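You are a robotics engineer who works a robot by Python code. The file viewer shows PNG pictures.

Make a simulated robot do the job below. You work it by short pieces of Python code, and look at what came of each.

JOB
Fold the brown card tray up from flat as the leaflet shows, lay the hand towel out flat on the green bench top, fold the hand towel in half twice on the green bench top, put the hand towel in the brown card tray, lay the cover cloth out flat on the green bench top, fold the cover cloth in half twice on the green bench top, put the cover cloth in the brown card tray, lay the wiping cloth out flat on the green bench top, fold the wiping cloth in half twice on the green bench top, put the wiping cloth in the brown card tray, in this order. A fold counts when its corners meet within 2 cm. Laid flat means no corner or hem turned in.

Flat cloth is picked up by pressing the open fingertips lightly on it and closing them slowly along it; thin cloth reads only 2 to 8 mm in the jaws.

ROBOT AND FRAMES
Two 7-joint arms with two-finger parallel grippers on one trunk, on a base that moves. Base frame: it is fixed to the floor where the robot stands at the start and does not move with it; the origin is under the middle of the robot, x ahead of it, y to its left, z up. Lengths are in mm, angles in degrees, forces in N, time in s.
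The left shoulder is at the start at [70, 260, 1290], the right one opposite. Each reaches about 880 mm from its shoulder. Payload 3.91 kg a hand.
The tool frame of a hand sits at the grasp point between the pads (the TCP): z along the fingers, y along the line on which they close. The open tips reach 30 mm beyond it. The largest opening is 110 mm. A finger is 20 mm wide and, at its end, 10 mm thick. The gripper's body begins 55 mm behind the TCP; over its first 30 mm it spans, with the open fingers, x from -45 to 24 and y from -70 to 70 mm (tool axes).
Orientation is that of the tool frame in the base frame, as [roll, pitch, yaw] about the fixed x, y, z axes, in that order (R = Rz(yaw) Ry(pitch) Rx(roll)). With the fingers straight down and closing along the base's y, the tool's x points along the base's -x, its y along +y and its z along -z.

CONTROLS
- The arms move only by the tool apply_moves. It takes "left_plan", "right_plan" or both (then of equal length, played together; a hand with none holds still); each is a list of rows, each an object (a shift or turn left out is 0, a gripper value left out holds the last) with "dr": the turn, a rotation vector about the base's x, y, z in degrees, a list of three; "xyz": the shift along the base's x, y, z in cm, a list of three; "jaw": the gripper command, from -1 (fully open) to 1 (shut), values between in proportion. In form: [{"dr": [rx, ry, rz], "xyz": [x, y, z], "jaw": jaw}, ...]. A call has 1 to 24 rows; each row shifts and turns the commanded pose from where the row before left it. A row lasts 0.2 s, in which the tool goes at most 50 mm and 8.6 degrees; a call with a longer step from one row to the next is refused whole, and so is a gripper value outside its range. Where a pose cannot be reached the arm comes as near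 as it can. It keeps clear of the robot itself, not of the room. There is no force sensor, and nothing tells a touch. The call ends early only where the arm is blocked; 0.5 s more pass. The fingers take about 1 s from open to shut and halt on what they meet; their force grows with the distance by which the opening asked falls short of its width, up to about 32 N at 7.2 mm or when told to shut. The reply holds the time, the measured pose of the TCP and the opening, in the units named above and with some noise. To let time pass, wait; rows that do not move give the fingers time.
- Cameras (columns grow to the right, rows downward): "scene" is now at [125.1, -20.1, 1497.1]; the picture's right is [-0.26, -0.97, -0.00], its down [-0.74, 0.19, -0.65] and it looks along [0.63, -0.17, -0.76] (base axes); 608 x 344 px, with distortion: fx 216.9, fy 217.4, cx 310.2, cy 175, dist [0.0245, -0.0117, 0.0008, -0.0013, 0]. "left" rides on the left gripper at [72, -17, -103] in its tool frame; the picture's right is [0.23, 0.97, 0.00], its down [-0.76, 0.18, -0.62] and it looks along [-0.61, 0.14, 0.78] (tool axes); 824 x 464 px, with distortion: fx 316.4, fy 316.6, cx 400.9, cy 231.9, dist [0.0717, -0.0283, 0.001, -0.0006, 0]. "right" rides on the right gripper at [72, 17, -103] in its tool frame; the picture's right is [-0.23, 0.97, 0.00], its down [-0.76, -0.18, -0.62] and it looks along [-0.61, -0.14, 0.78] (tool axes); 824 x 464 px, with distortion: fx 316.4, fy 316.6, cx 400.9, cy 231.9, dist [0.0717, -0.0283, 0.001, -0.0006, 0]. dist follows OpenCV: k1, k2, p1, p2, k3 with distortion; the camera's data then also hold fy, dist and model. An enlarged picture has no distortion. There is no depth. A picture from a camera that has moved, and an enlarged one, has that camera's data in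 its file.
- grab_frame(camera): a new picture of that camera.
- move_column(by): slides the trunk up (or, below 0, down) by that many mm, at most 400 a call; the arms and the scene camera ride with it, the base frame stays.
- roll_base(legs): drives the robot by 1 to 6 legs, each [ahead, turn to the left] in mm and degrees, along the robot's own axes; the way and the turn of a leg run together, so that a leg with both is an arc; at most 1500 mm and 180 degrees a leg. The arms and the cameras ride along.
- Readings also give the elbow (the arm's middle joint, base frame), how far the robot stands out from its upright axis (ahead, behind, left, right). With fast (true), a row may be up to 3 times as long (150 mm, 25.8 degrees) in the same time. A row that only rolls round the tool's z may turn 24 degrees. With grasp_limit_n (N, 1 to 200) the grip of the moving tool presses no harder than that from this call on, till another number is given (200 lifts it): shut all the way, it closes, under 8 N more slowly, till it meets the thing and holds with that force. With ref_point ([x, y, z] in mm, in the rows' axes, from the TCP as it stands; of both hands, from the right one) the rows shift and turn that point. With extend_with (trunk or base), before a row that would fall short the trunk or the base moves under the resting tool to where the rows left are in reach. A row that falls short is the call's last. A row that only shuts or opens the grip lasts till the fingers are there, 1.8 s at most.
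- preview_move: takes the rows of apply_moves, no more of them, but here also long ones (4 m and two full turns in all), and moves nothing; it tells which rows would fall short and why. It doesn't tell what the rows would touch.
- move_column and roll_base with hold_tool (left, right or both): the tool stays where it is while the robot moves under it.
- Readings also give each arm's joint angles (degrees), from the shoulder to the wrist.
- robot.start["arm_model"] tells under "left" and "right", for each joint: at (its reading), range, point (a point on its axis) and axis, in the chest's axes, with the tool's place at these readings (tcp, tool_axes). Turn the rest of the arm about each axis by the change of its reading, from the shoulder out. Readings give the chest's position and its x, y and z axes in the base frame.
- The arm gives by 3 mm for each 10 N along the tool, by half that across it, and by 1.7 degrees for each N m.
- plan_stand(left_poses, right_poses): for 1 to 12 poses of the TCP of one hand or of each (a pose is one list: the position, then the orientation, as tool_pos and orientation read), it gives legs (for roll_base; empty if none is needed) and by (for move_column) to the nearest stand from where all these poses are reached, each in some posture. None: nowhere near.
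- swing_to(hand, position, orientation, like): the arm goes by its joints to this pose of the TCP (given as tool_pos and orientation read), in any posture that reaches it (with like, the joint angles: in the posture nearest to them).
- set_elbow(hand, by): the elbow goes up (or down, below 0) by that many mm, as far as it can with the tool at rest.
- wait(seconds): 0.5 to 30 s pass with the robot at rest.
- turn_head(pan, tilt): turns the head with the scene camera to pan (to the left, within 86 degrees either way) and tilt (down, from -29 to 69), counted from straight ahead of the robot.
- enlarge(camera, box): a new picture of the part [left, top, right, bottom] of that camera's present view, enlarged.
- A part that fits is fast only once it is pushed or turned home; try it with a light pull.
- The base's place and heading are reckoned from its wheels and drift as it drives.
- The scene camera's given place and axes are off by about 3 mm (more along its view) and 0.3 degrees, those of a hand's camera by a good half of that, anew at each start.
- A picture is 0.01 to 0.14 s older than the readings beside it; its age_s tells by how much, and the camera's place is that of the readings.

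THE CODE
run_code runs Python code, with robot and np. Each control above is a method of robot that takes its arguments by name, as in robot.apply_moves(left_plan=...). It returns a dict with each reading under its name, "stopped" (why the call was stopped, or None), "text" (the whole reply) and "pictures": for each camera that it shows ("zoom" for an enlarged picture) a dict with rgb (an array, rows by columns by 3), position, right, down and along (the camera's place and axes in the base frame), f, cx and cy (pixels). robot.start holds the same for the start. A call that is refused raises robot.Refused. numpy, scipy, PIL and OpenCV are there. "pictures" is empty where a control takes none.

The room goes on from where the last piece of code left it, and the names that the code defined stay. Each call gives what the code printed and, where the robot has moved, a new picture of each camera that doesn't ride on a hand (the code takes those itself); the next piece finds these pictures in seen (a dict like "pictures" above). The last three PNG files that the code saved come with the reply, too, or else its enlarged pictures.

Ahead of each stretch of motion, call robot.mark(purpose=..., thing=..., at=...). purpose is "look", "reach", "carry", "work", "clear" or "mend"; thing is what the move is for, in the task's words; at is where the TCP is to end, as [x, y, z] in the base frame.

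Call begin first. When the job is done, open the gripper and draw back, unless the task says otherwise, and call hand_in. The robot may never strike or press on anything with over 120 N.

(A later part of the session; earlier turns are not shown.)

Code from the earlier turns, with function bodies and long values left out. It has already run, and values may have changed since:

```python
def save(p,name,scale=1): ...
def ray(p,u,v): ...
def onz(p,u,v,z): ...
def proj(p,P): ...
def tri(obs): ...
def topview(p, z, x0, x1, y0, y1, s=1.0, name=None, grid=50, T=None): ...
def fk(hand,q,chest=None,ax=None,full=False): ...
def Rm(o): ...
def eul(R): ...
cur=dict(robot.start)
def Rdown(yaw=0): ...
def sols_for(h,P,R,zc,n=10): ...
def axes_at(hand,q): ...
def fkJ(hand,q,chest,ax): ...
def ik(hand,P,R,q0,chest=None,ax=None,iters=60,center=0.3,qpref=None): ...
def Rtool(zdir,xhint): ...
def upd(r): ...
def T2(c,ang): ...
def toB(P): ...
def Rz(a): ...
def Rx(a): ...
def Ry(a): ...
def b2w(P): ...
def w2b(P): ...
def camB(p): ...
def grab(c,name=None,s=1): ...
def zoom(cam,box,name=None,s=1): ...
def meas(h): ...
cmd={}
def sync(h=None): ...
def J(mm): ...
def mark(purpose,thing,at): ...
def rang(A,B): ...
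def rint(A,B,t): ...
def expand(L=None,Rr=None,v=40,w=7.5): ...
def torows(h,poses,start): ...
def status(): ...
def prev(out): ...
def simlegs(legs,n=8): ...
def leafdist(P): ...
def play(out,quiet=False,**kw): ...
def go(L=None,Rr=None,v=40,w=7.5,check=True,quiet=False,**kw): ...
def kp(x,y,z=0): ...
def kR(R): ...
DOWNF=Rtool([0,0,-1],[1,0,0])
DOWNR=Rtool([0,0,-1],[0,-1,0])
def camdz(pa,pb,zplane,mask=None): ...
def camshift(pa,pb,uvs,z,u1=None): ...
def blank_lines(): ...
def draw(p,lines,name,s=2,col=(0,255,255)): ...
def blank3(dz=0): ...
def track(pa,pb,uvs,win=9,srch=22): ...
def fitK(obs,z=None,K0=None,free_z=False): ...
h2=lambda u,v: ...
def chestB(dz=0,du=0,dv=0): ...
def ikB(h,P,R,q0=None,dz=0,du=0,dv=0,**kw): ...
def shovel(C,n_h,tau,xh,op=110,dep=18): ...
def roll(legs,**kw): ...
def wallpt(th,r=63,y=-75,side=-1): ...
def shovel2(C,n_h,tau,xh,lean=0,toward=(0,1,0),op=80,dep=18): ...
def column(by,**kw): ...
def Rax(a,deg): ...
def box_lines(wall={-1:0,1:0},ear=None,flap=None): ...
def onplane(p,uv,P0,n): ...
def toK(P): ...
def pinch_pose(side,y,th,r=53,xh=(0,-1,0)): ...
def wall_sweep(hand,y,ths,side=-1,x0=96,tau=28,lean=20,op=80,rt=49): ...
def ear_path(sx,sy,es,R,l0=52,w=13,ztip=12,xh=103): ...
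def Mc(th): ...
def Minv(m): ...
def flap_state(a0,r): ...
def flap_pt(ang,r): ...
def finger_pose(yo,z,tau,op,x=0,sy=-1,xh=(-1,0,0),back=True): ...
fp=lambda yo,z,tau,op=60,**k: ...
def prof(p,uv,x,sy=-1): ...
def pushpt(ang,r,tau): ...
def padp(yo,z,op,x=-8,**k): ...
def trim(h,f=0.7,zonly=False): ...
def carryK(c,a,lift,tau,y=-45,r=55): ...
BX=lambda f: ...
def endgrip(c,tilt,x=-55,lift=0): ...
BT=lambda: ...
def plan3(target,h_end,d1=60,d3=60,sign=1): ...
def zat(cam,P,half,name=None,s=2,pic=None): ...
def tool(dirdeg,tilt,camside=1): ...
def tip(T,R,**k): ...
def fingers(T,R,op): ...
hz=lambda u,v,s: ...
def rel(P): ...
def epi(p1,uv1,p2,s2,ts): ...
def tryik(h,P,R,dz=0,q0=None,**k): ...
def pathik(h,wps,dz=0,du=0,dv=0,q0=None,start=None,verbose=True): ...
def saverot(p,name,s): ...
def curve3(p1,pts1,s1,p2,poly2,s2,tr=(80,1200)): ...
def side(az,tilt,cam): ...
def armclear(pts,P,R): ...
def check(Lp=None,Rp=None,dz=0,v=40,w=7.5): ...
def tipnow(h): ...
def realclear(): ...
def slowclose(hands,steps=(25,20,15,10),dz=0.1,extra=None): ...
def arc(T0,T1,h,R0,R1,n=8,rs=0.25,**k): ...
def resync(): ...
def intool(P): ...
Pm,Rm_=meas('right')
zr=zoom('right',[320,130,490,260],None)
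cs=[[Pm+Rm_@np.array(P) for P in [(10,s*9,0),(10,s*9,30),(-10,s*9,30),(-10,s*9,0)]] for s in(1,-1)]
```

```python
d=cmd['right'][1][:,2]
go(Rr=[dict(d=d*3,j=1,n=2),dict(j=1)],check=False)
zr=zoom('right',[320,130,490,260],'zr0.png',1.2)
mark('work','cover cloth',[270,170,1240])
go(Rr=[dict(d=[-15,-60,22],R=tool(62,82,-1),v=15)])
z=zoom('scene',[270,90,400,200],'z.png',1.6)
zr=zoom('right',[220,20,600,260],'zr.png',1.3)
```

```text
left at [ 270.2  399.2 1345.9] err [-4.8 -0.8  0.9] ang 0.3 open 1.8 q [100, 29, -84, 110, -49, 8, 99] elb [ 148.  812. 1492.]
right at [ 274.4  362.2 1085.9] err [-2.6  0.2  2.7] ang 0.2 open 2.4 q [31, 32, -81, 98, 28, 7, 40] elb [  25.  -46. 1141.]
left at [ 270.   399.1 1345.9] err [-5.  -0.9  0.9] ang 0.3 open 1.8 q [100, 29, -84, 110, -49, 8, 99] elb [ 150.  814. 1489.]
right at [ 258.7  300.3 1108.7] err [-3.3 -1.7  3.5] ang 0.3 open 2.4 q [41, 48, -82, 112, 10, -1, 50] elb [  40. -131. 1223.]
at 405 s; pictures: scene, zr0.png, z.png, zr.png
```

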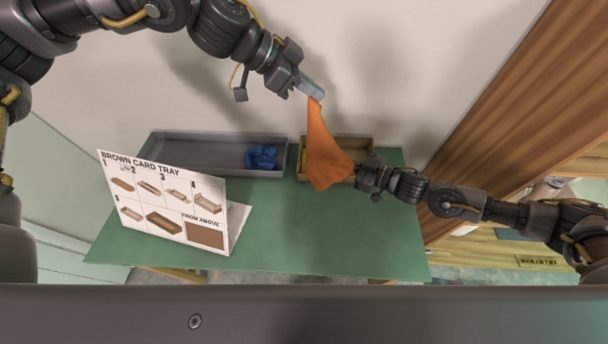

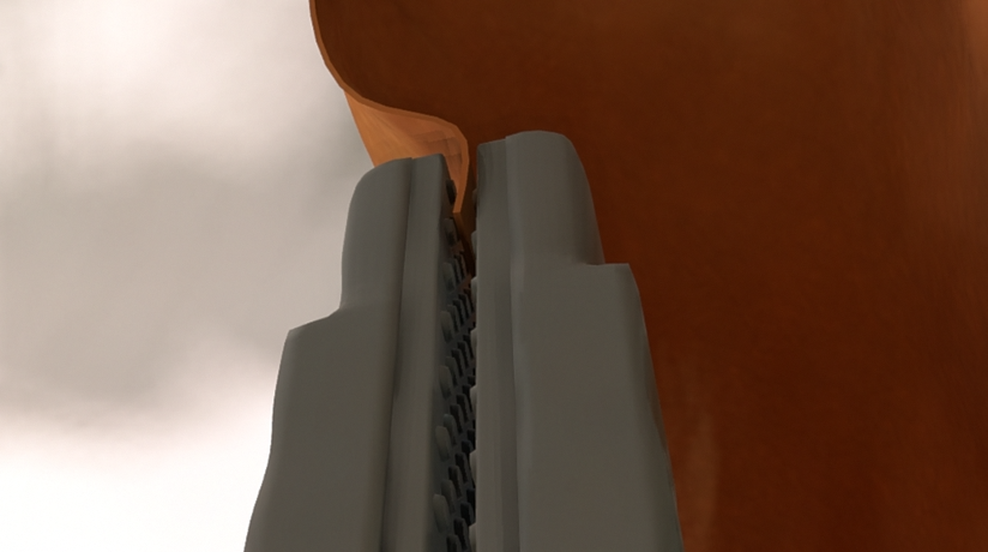

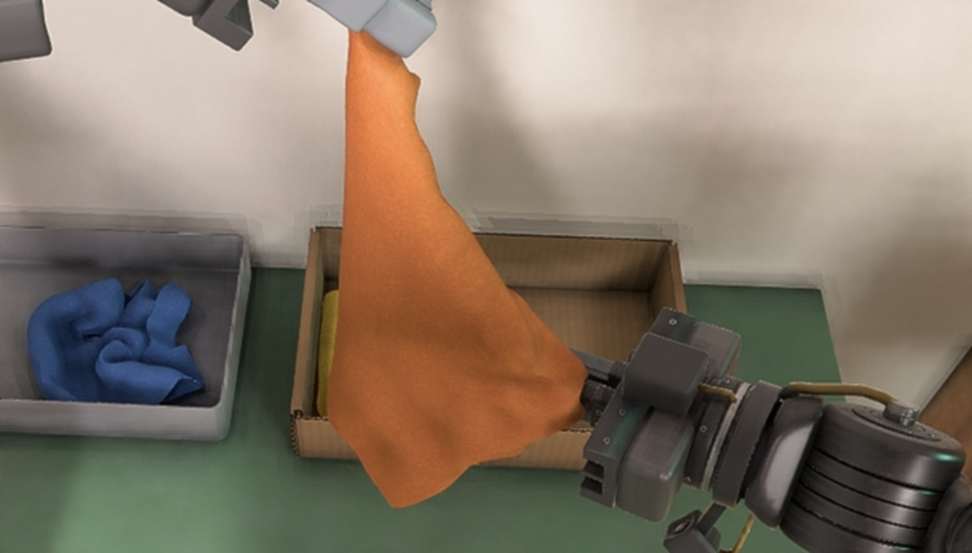

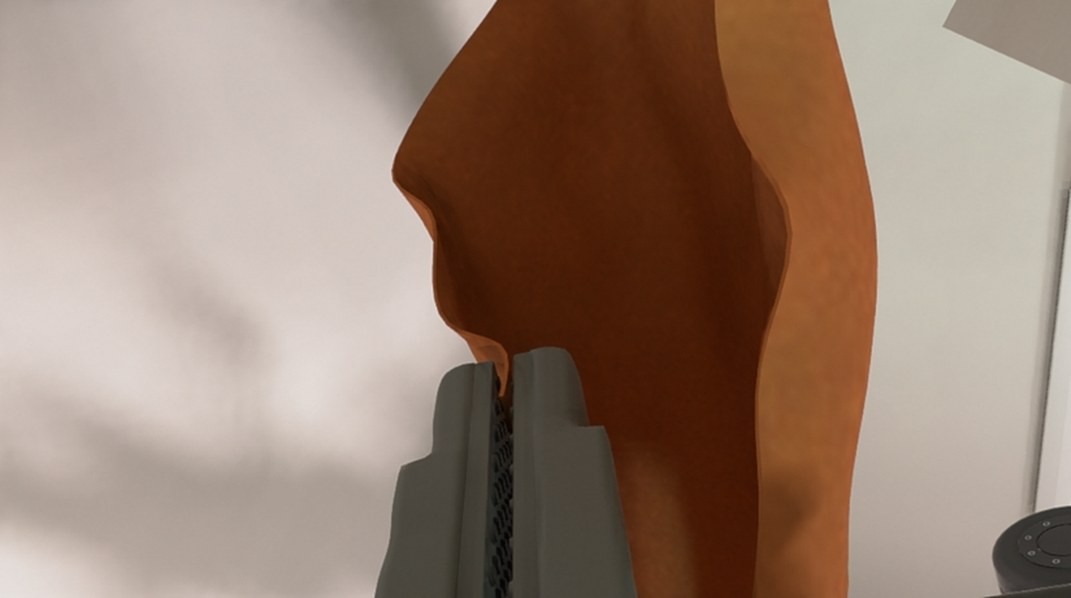

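```python
Lp=[tip([275,400,1310],Rz(60)@tool(0,-15)),tip([272,415,1285],Rz(-5)@DOWNF)]
Rp=[tip([262,280,1135],tool(75,60,-1)),tip([262,225,1175],tool(88,35,-1))]
check(Lp,Rp)
go(Lp,Rp,v=25,w=8)
z=zoom('scene',[250,80,420,200],'z.png',2)
zr=grab('right','zr.png',1.3)
```

```text
left rows 17 err 0 margin 20 leaf 262 shelf 548 bodyz 1347 q [125, -1, -117, 89, -63, 36, -7] elb [ 134.  618. 1635.]
right rows 17 err 0 margin 22 leaf 321 shelf 39 bodyz 1035 q [84, 50, -83, 113, -62, 11, 70] elb [ 117. -137. 1405.]
every row is in reach
left at [ 267.5  414.8 1316.2] err [-4.5 -0.2  1.2] ang 0.3 open 1.7 q [128, -2, -119, 91, -59, 37, -4] elb [ 125.  617. 1643.]
right at [ 258.5  206.9 1203.1] err [-2.9 -0.9  3.5] ang 0.4 open 2.4 q [88, 51, -88, 114, -58, 11, 71] elb [ 116. -140. 1417.]
at 410 s; pictures: scene, z.png, zr.png
```

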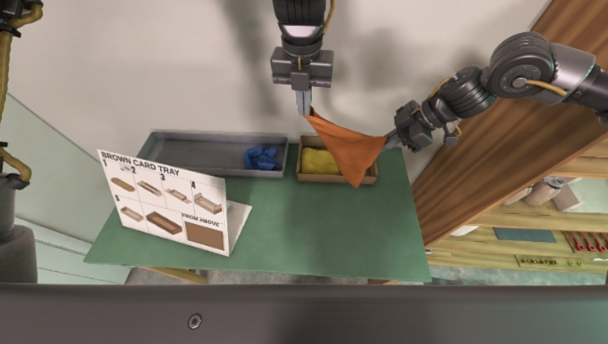

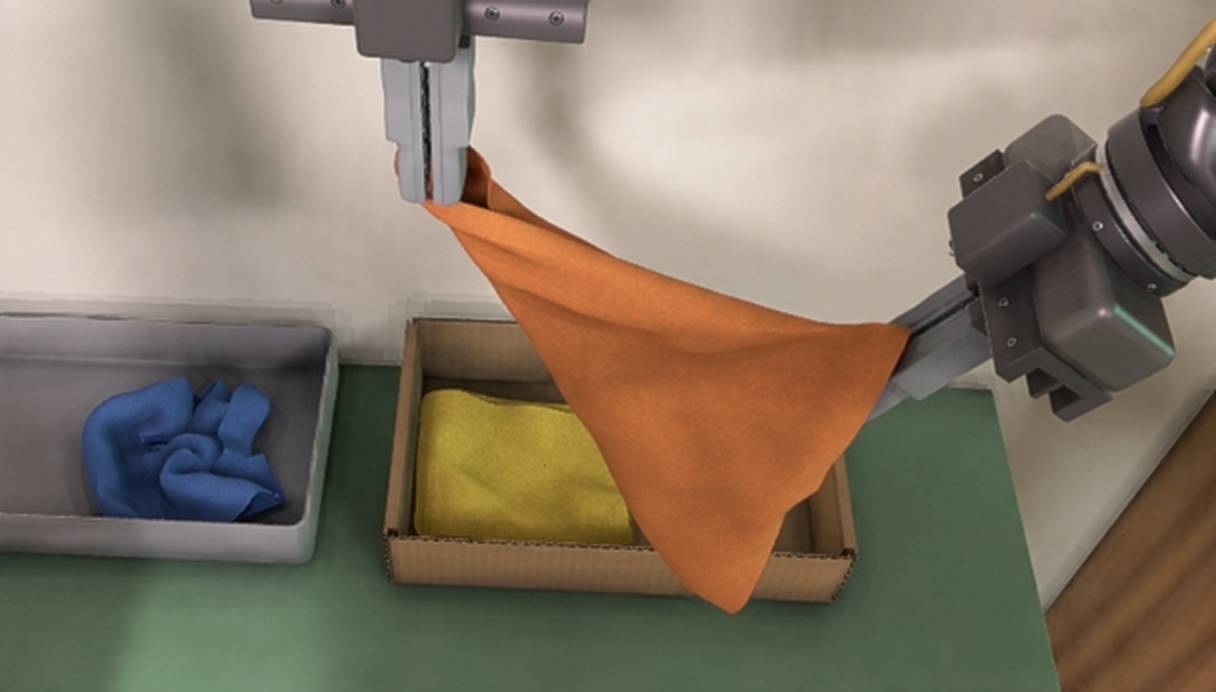

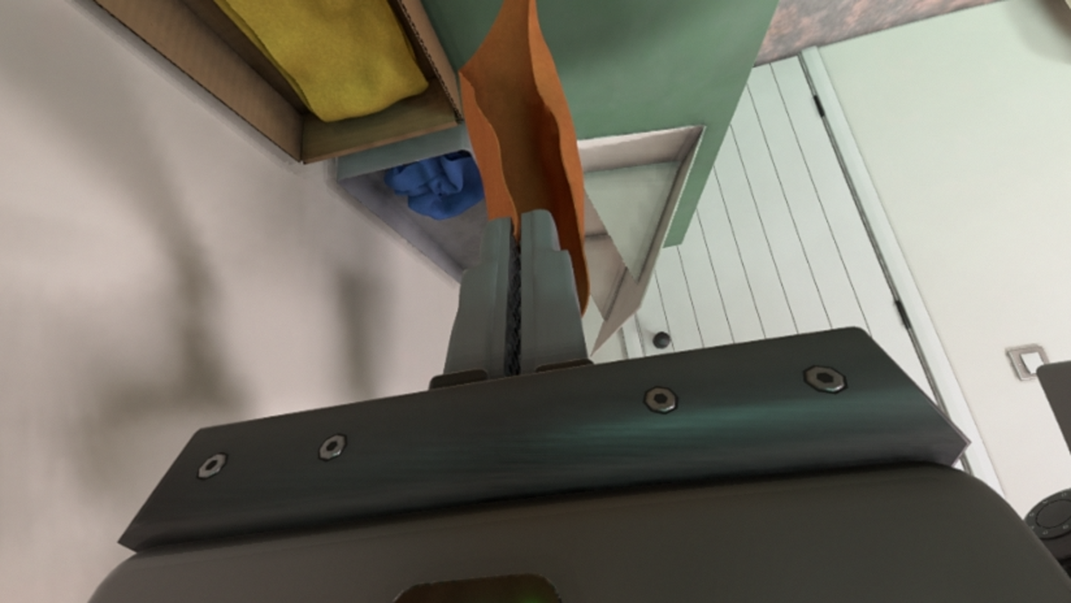

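```python
z=zoom('scene',[355,122,405,152],'z.png',2)
pl=grab('left','l.png',1.2)
zl=zat('left',[262,225,1190],70,'zl.png',1.3,pic=pl)
```

```text
at 410 s; pictures: z.png, l.png, zl.png
```

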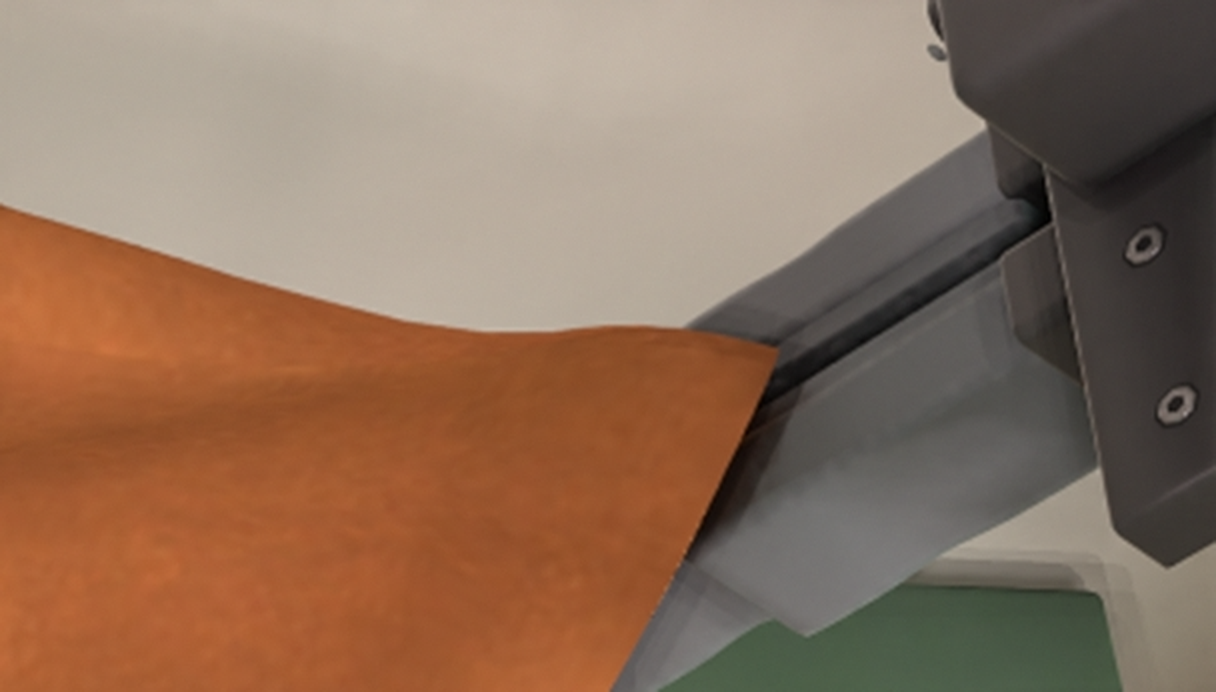

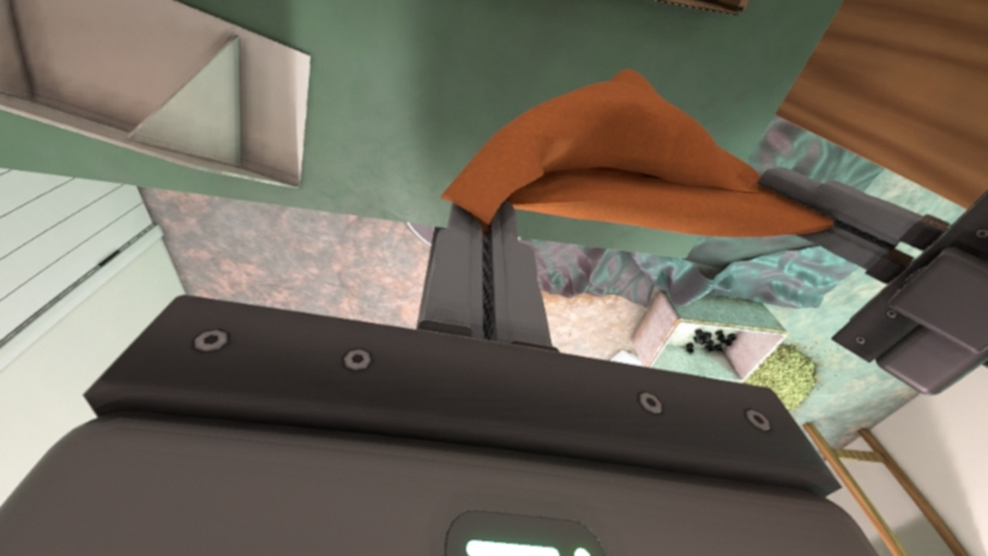

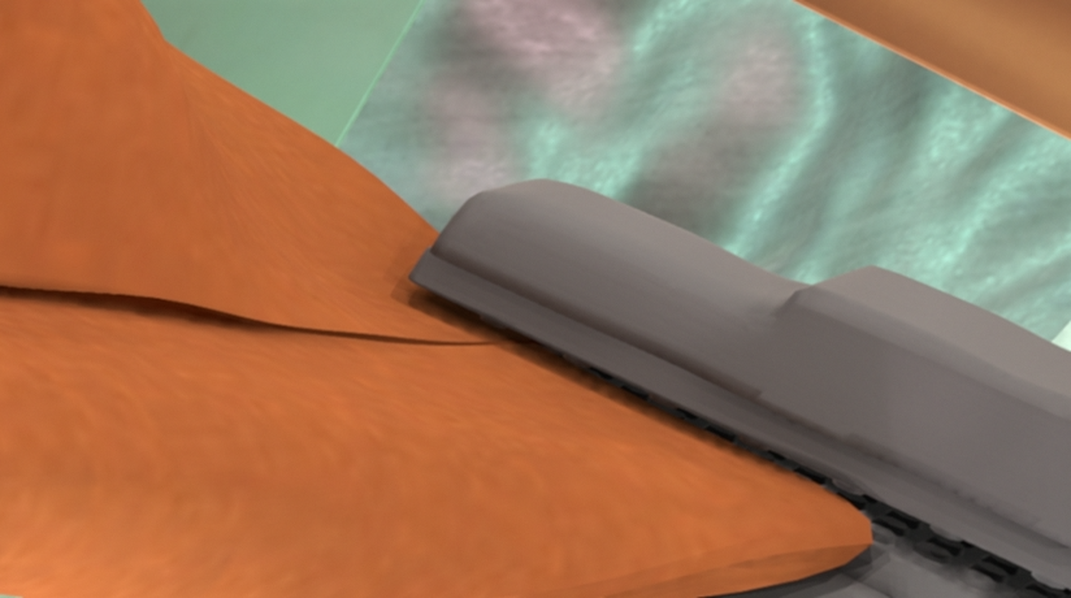

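```python
Lp=[tip([275,402,1190],DOWNR)]
Rp=[tip([275,190,1190],tool(90,20,-1))]
check(Lp,Rp)
go(Lp,Rp,v=25,w=8)
z=zoom('scene',[270,95,420,195],'z.png',2)
zl=zoom('left',[100,0,700,338],'zl.png',1.3)
```

```text
left rows 12 err 0 margin 20 leaf 247 shelf 536 bodyz 1275 q [114, -3, -117, 88, -63, 24, -91] elb [ 169.  607. 1566.]
right rows 12 err 0 margin 19 leaf 421 shelf 36 bodyz 1227 q [103, 44, -101, 110, -65, 15, 72] elb [ 138. -107. 1487.]
every row is in reach
left at [ 271.1  401.6 1219.8] err [-3.9 -0.4 -0.2] ang 0.2 open 1.8 q [121, -6, -128, 92, -47, 29, -83] elb [ 151.  588. 1601.]
right at [ 272.   179.9 1220.8] err [-3.   0.1  2.6] ang 0.4 open 2.4 q [98, 45, -93, 110, -71, 13, 71] elb [ 139. -109. 1467.]
at 414 s; pictures: scene, z.png, zl.png
```

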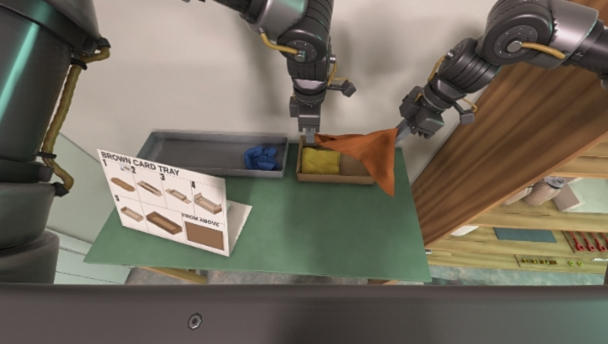

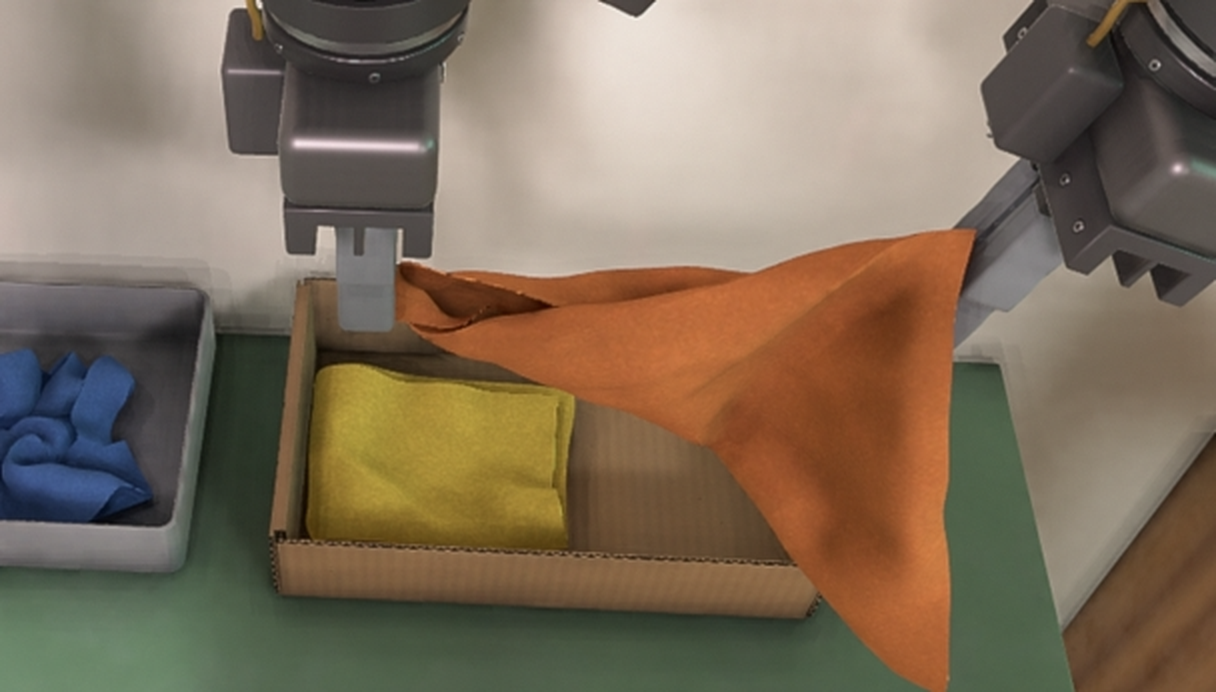

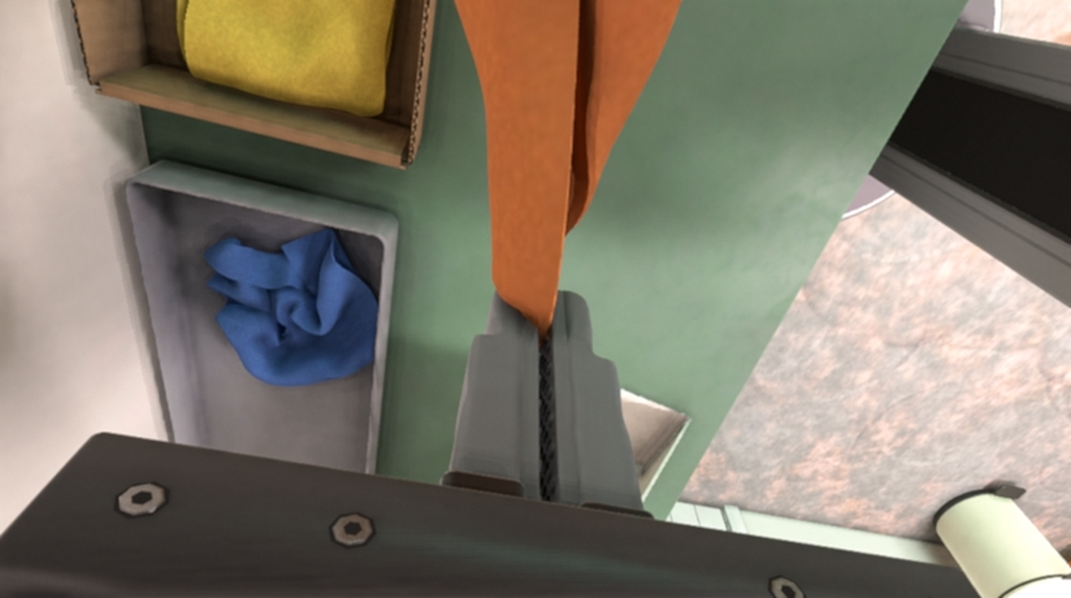

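```python
mark('mend','cover cloth',cmd['right'][0]+[0,-28,0])
go(Rr=[dict(d=[0,-28,0],v=6)],check=False,grasp_limit_n=3)
z=zoom('scene',[280,95,440,200],'z.png',2)
zr=zoom('right',[250,60,570,260],'zr.png',1.3)
```

```text
left at [ 270.8  401.4 1220. ] err [-4.2 -0.6  0. ] ang 0.3 open 1.8 q [121, -6, -128, 92, -47, 29, -83] elb [ 150.  588. 1600.]
right at [ 272.   151.5 1220.6] err [-3.  -0.2  2.4] ang 0.4 open 2.4 q [98, 48, -93, 110, -72, 14, 68] elb [ 125. -129. 1464.]
at 416 s; pictures: scene, z.png, zr.png
```

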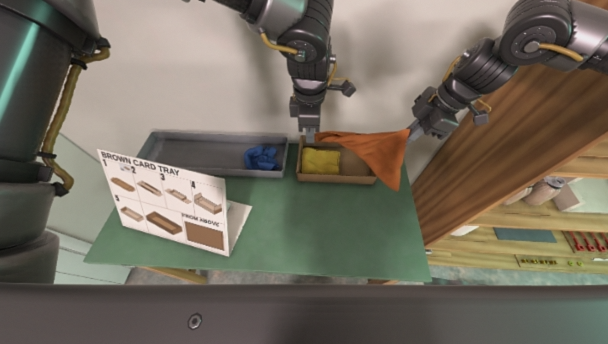

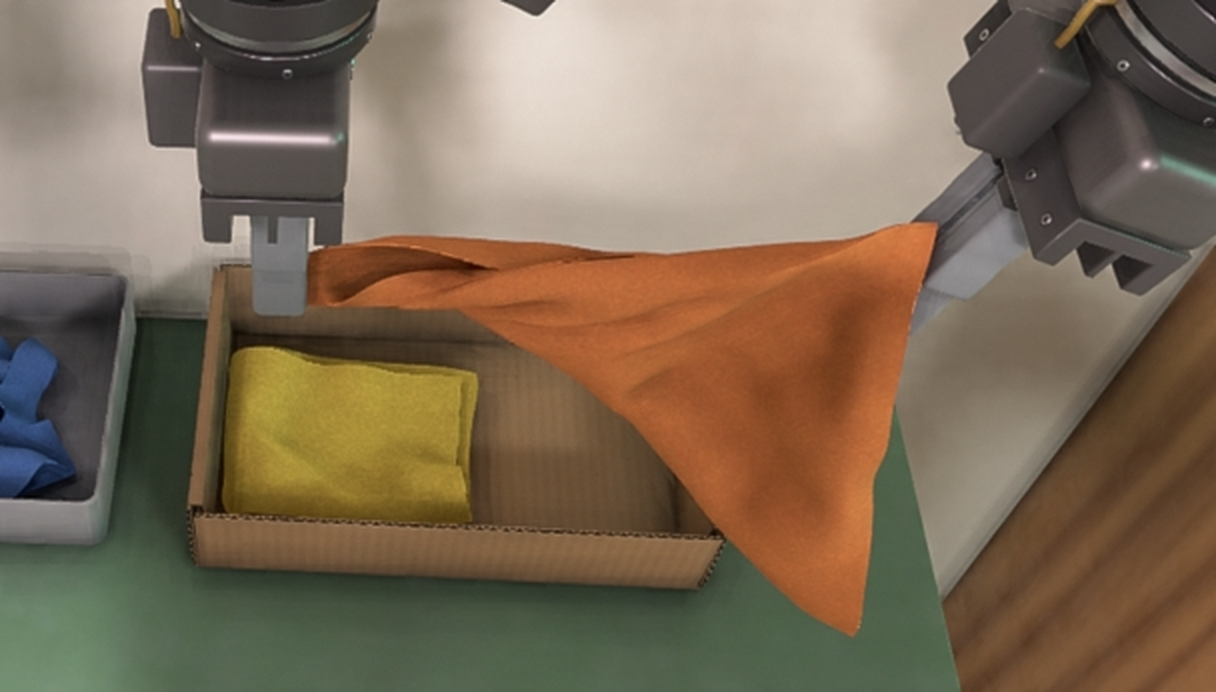

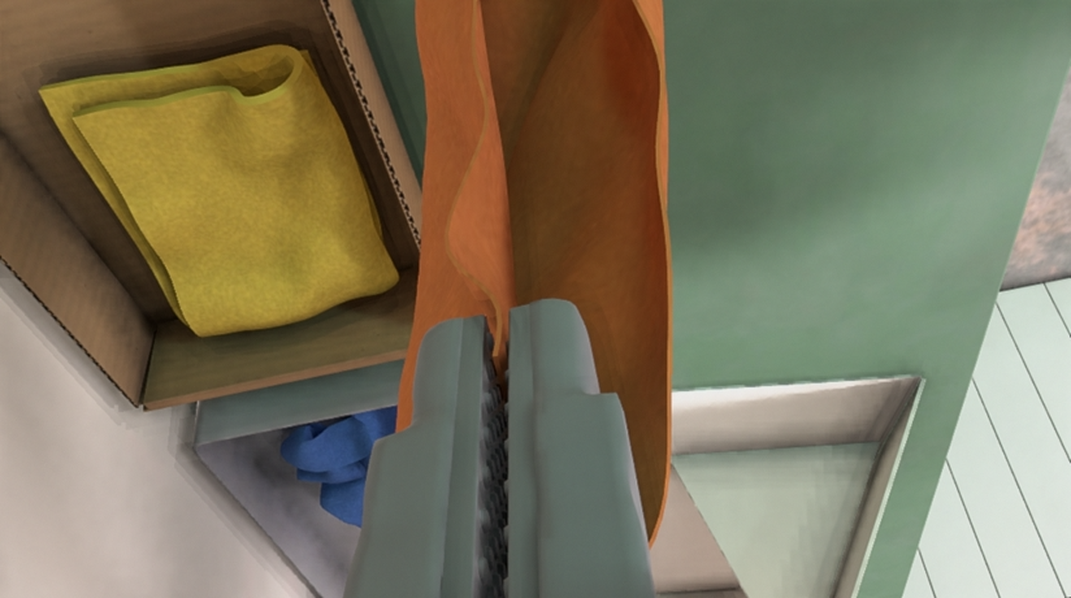

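```python
go(Rr=[dict(d=[0,-12,0],v=4)],check=False)
z=zoom('scene',[280,95,440,200],'z.png',2)
zr=zoom('right',[250,60,570,260],'zr.png',1.3)
```

```text
left at [ 270.8  401.2 1220.2] err [-4.2 -0.8  0.2] ang 0.2 open 1.8 q [121, -6, -128, 92, -47, 29, -83] elb [ 150.  587. 1601.]
right at [ 272.8  141.4 1220.7] err [-2.2  1.7  2.5] ang 0.3 open 2.4 q [100, 49, -95, 109, -72, 16, 66] elb [ 116. -136. 1467.]
at 418 s; pictures: scene, z.png, zr.png
```

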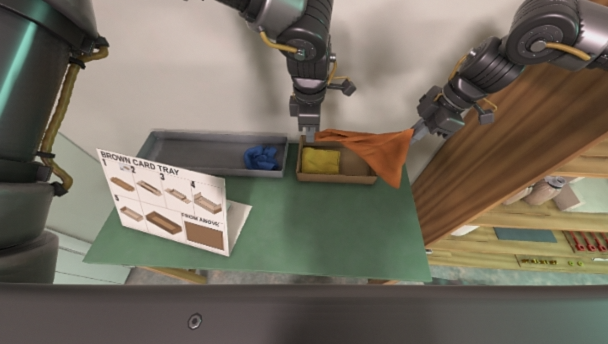

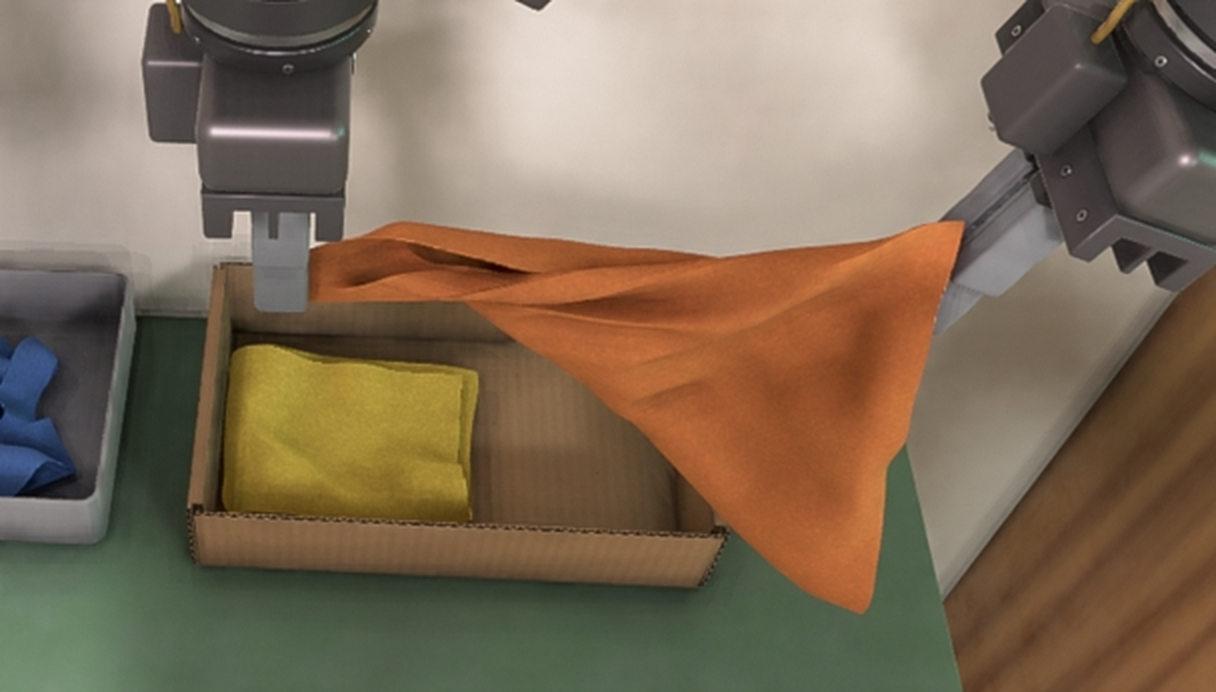

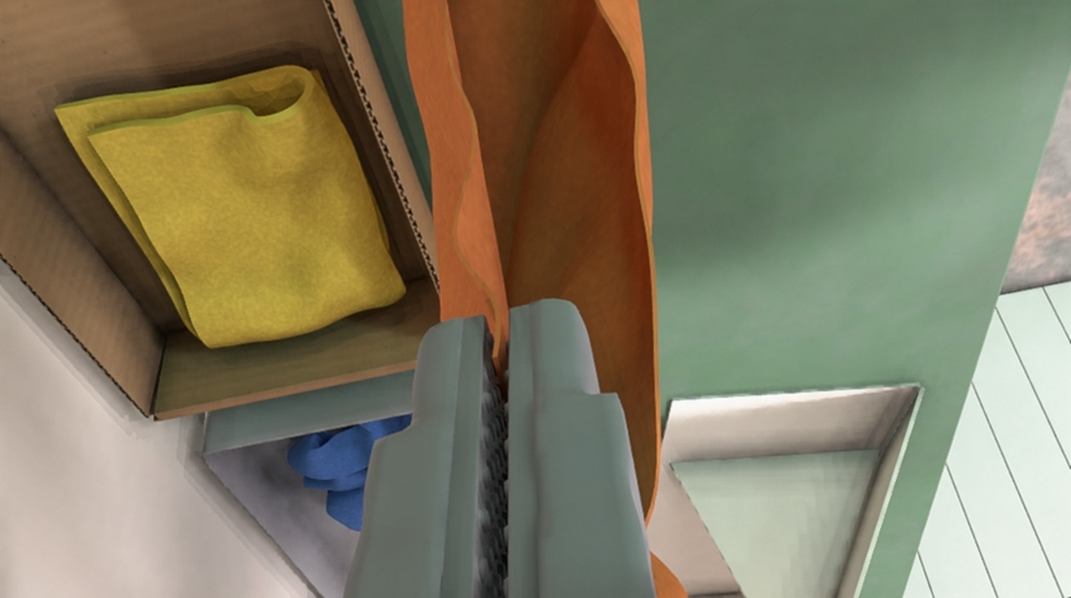

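```python
z=zoom('scene',[300,118,370,158],'z.png',2)
z2=zoom('scene',[375,115,435,155],'z2.png',1.8)
zr=zoom('right',[350,120,450,220],'zr.png',1.4)
```

```text
at 418 s; pictures: z.png, z2.png, zr.png
```

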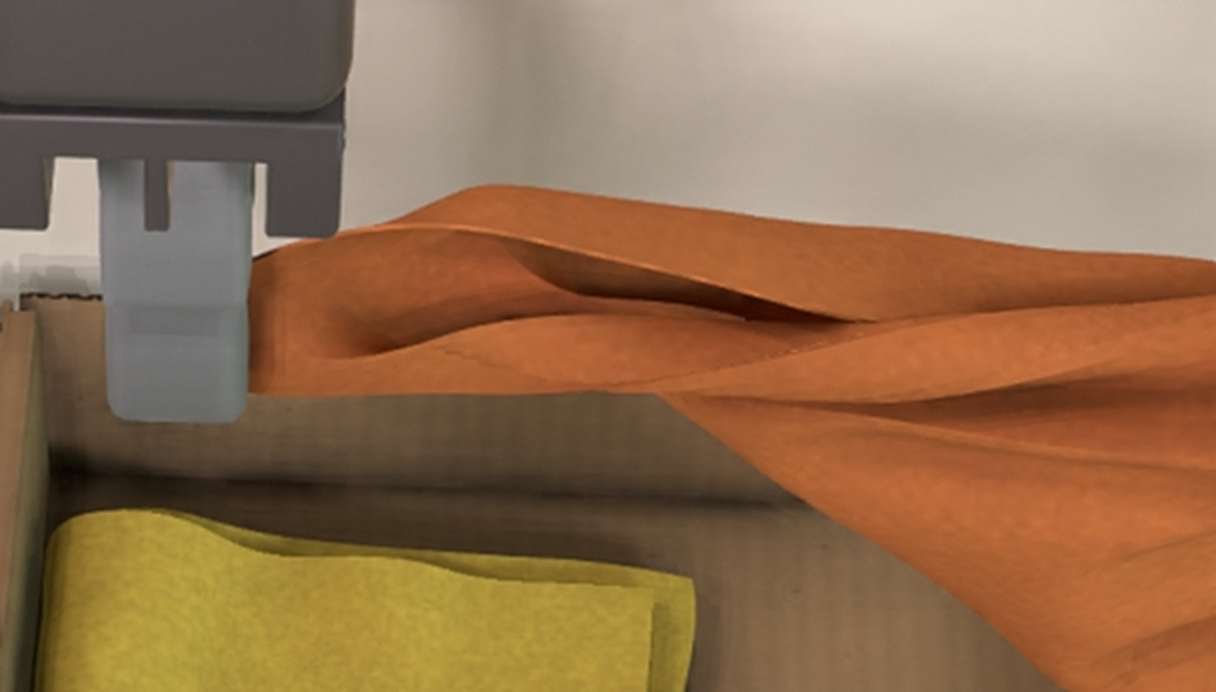

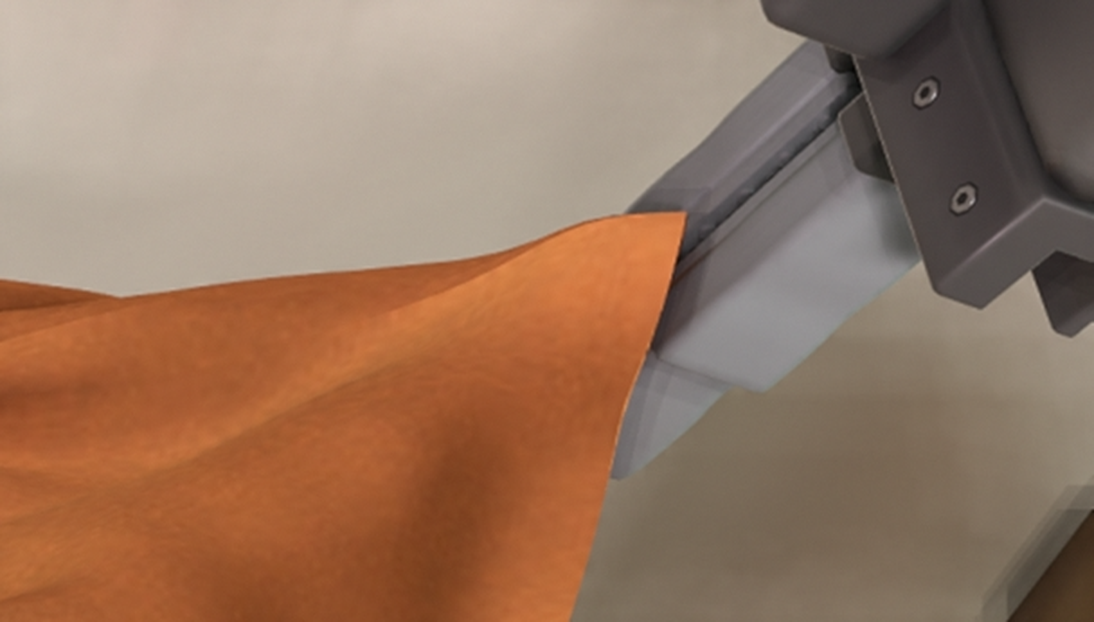

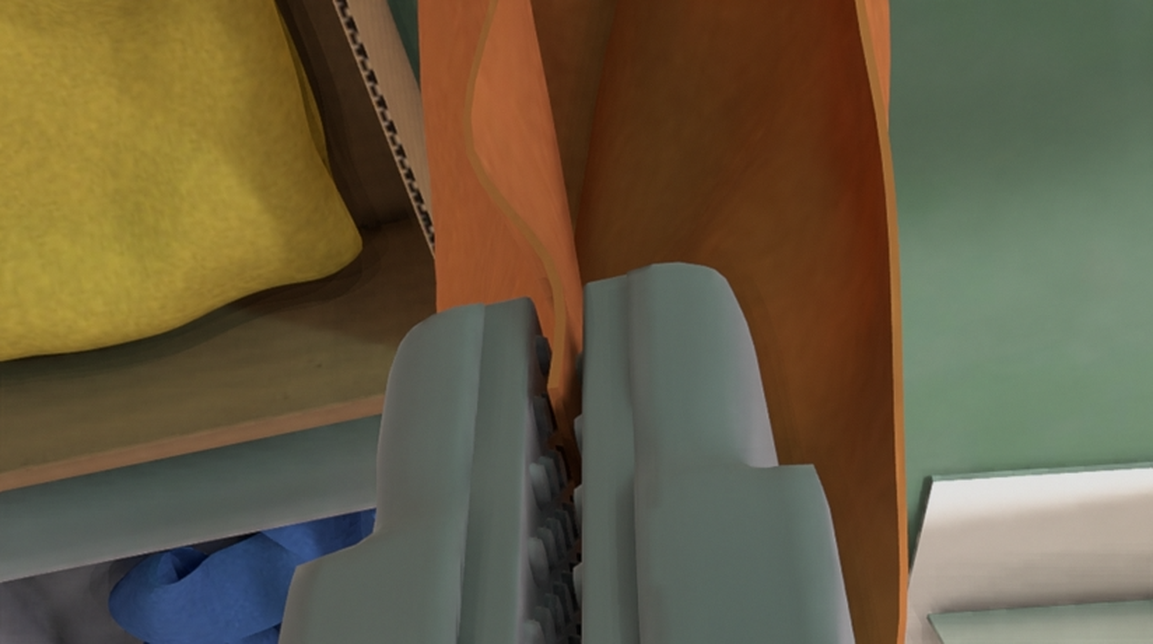

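```python
go(Rr=[dict(d=[0,-9,0],v=3)],check=False,grasp_limit_n=2)
z=zoom('scene',[280,95,440,200],'z.png',2)
zr=zoom('right',[350,120,450,220],'zr.png',1.2)
```

```text
left at [ 270.5  399.6 1221. ] err [-4.5 -2.4  1. ] ang 0.4 open 1.8 q [121, -6, -128, 92, -47, 29, -83] elb [ 149.  588. 1601.]
right at [ 274.2  131.3 1219.5] err [-0.8  0.5  1.3] ang 0.5 open 2.2 q [100, 50, -95, 109, -72, 16, 65] elb [ 115. -137. 1468.]
at 419 s; pictures: scene, z.png, zr.png
```

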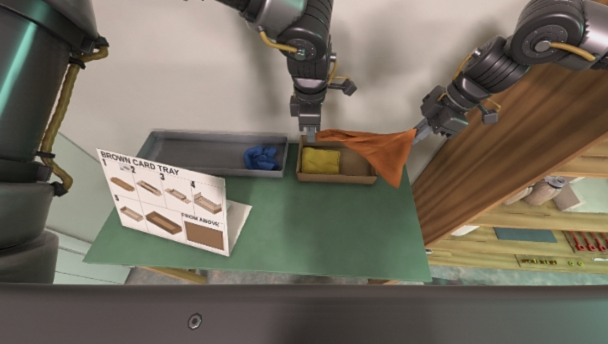

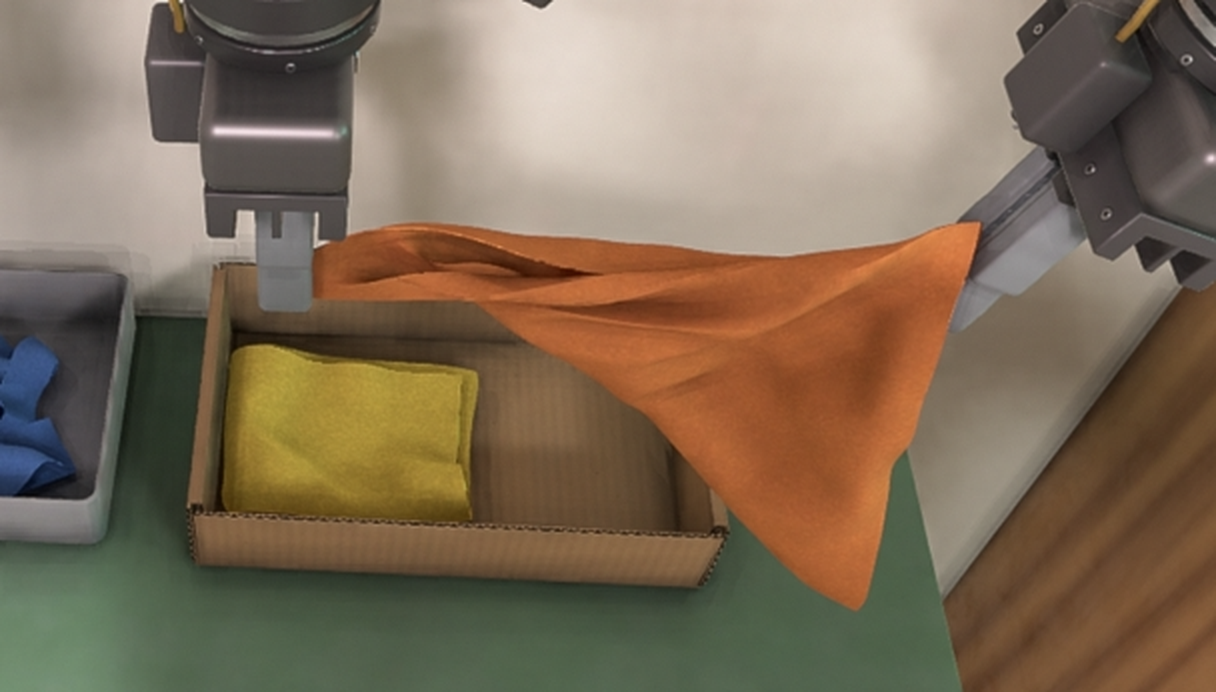

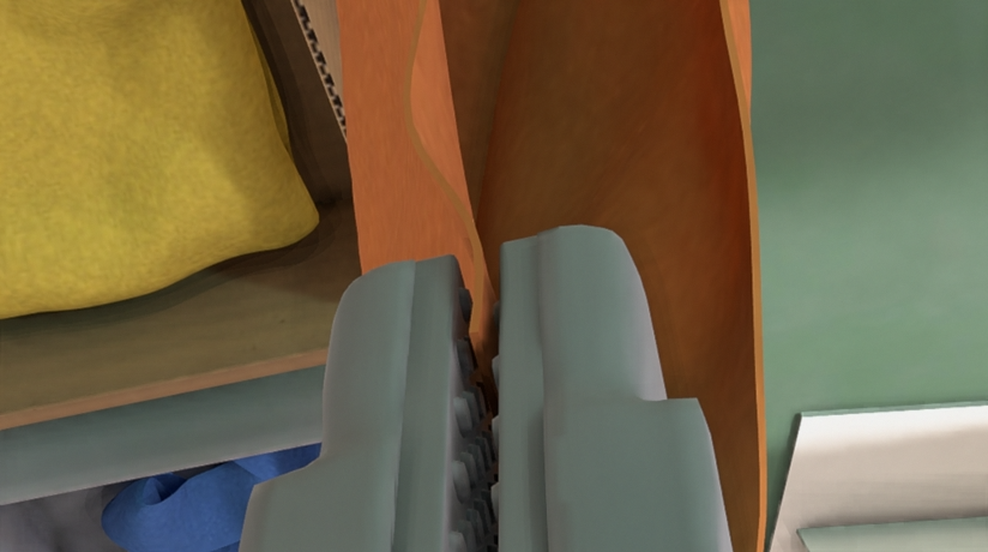

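```python
go(Rr=[dict(d=[0,-6,0],v=2)],check=False,grasp_limit_n=1)
z=zoom('scene',[280,95,440,200],'z.png',2)
zr=zoom('right',[350,120,450,220],'zr.png',1.2)
print(cur['text'][:600])
```

```text
left at [ 270.9  399.  1221.6] err [-4.1 -3.   1.6] ang 0.8 open 1.8 q [121, -6, -128, 92, -47, 29, -83] elb [ 149.  588. 1601.]
right at [ 273.3  127.7 1221.5] err [-1.7  3.   3.3] ang 0.8 open 2.0 q [100, 51, -95, 109, -72, 16, 64] elb [ 112. -142. 1464.]
time_s: 0.0
left_tool_pos: [311.1, 57.4, 1179.4]
left_orientation: [-179.9, 0.0, -180.0]
left_opening: 110.0
left_joint angles: [117.1, 7.8, -80.8, 136.1, -78.0, 27.3, -136.6]
left_elbow: [404.7, 278.4, 1465.5]
right_tool_pos: [393.9, -654.6, 1172.8]
right_orientation: [-179.9, 0.0, -180.0]
right_opening: 110.1
right_joint angles: [-17.1, 124.8, -3.7, 88.2, -66.8, 33.8, 99.6]
right_elbow: [162.3, -571.3, 1483.0]
trunk travel left (down, up): [-800.0, 140.0]
robot x, y, heading: [-0.9, 1.1, -0.3]
stands out: [489.0, 284.0, 357.0, 725.0]
chest position: [0.6, -0.6, 1289.4]
chest axes: [[1.0, 0.0
at 421 s; pictures: scene, z.png, zr.png
```

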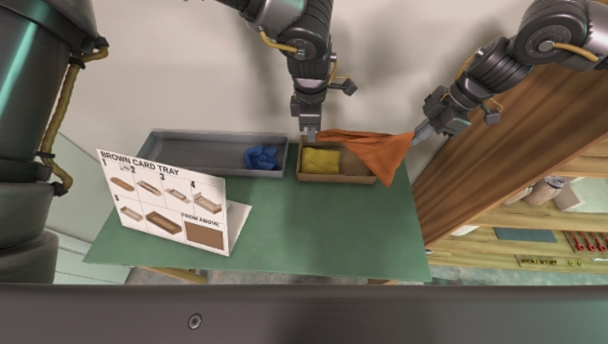

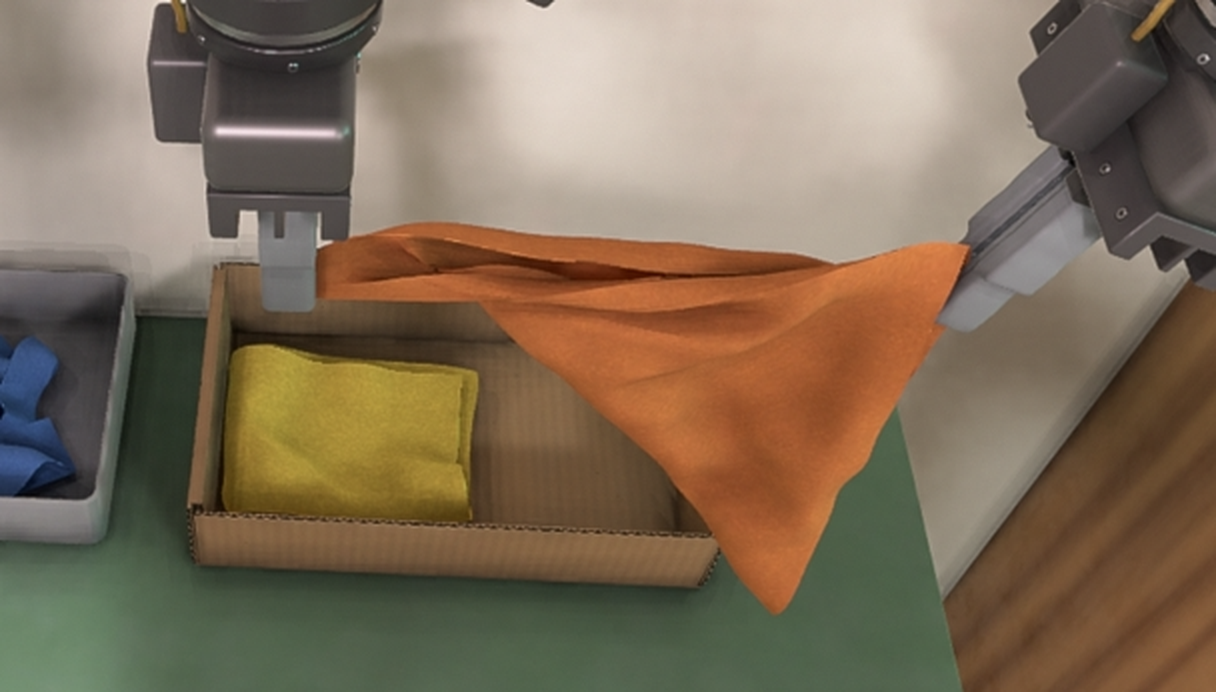

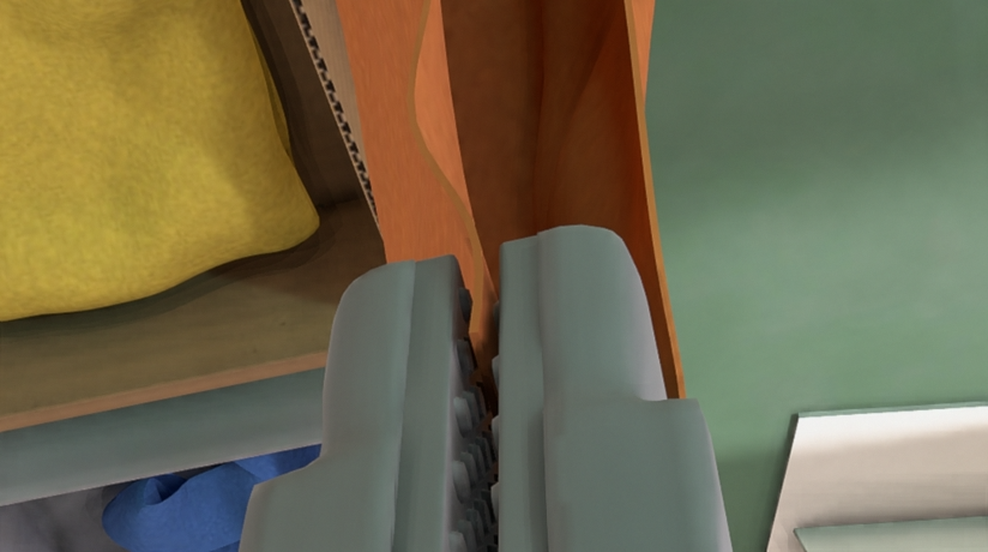

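```python
z=zoom('scene',[300,118,370,158],'z.png',1.8)
z2=zoom('scene',[385,118,435,152],'z2.png',1.8)
zr=zoom('right',[330,140,510,300],'zr.png',1.3)
```

```text
at 421 s; pictures: z.png, z2.png, zr.png
```

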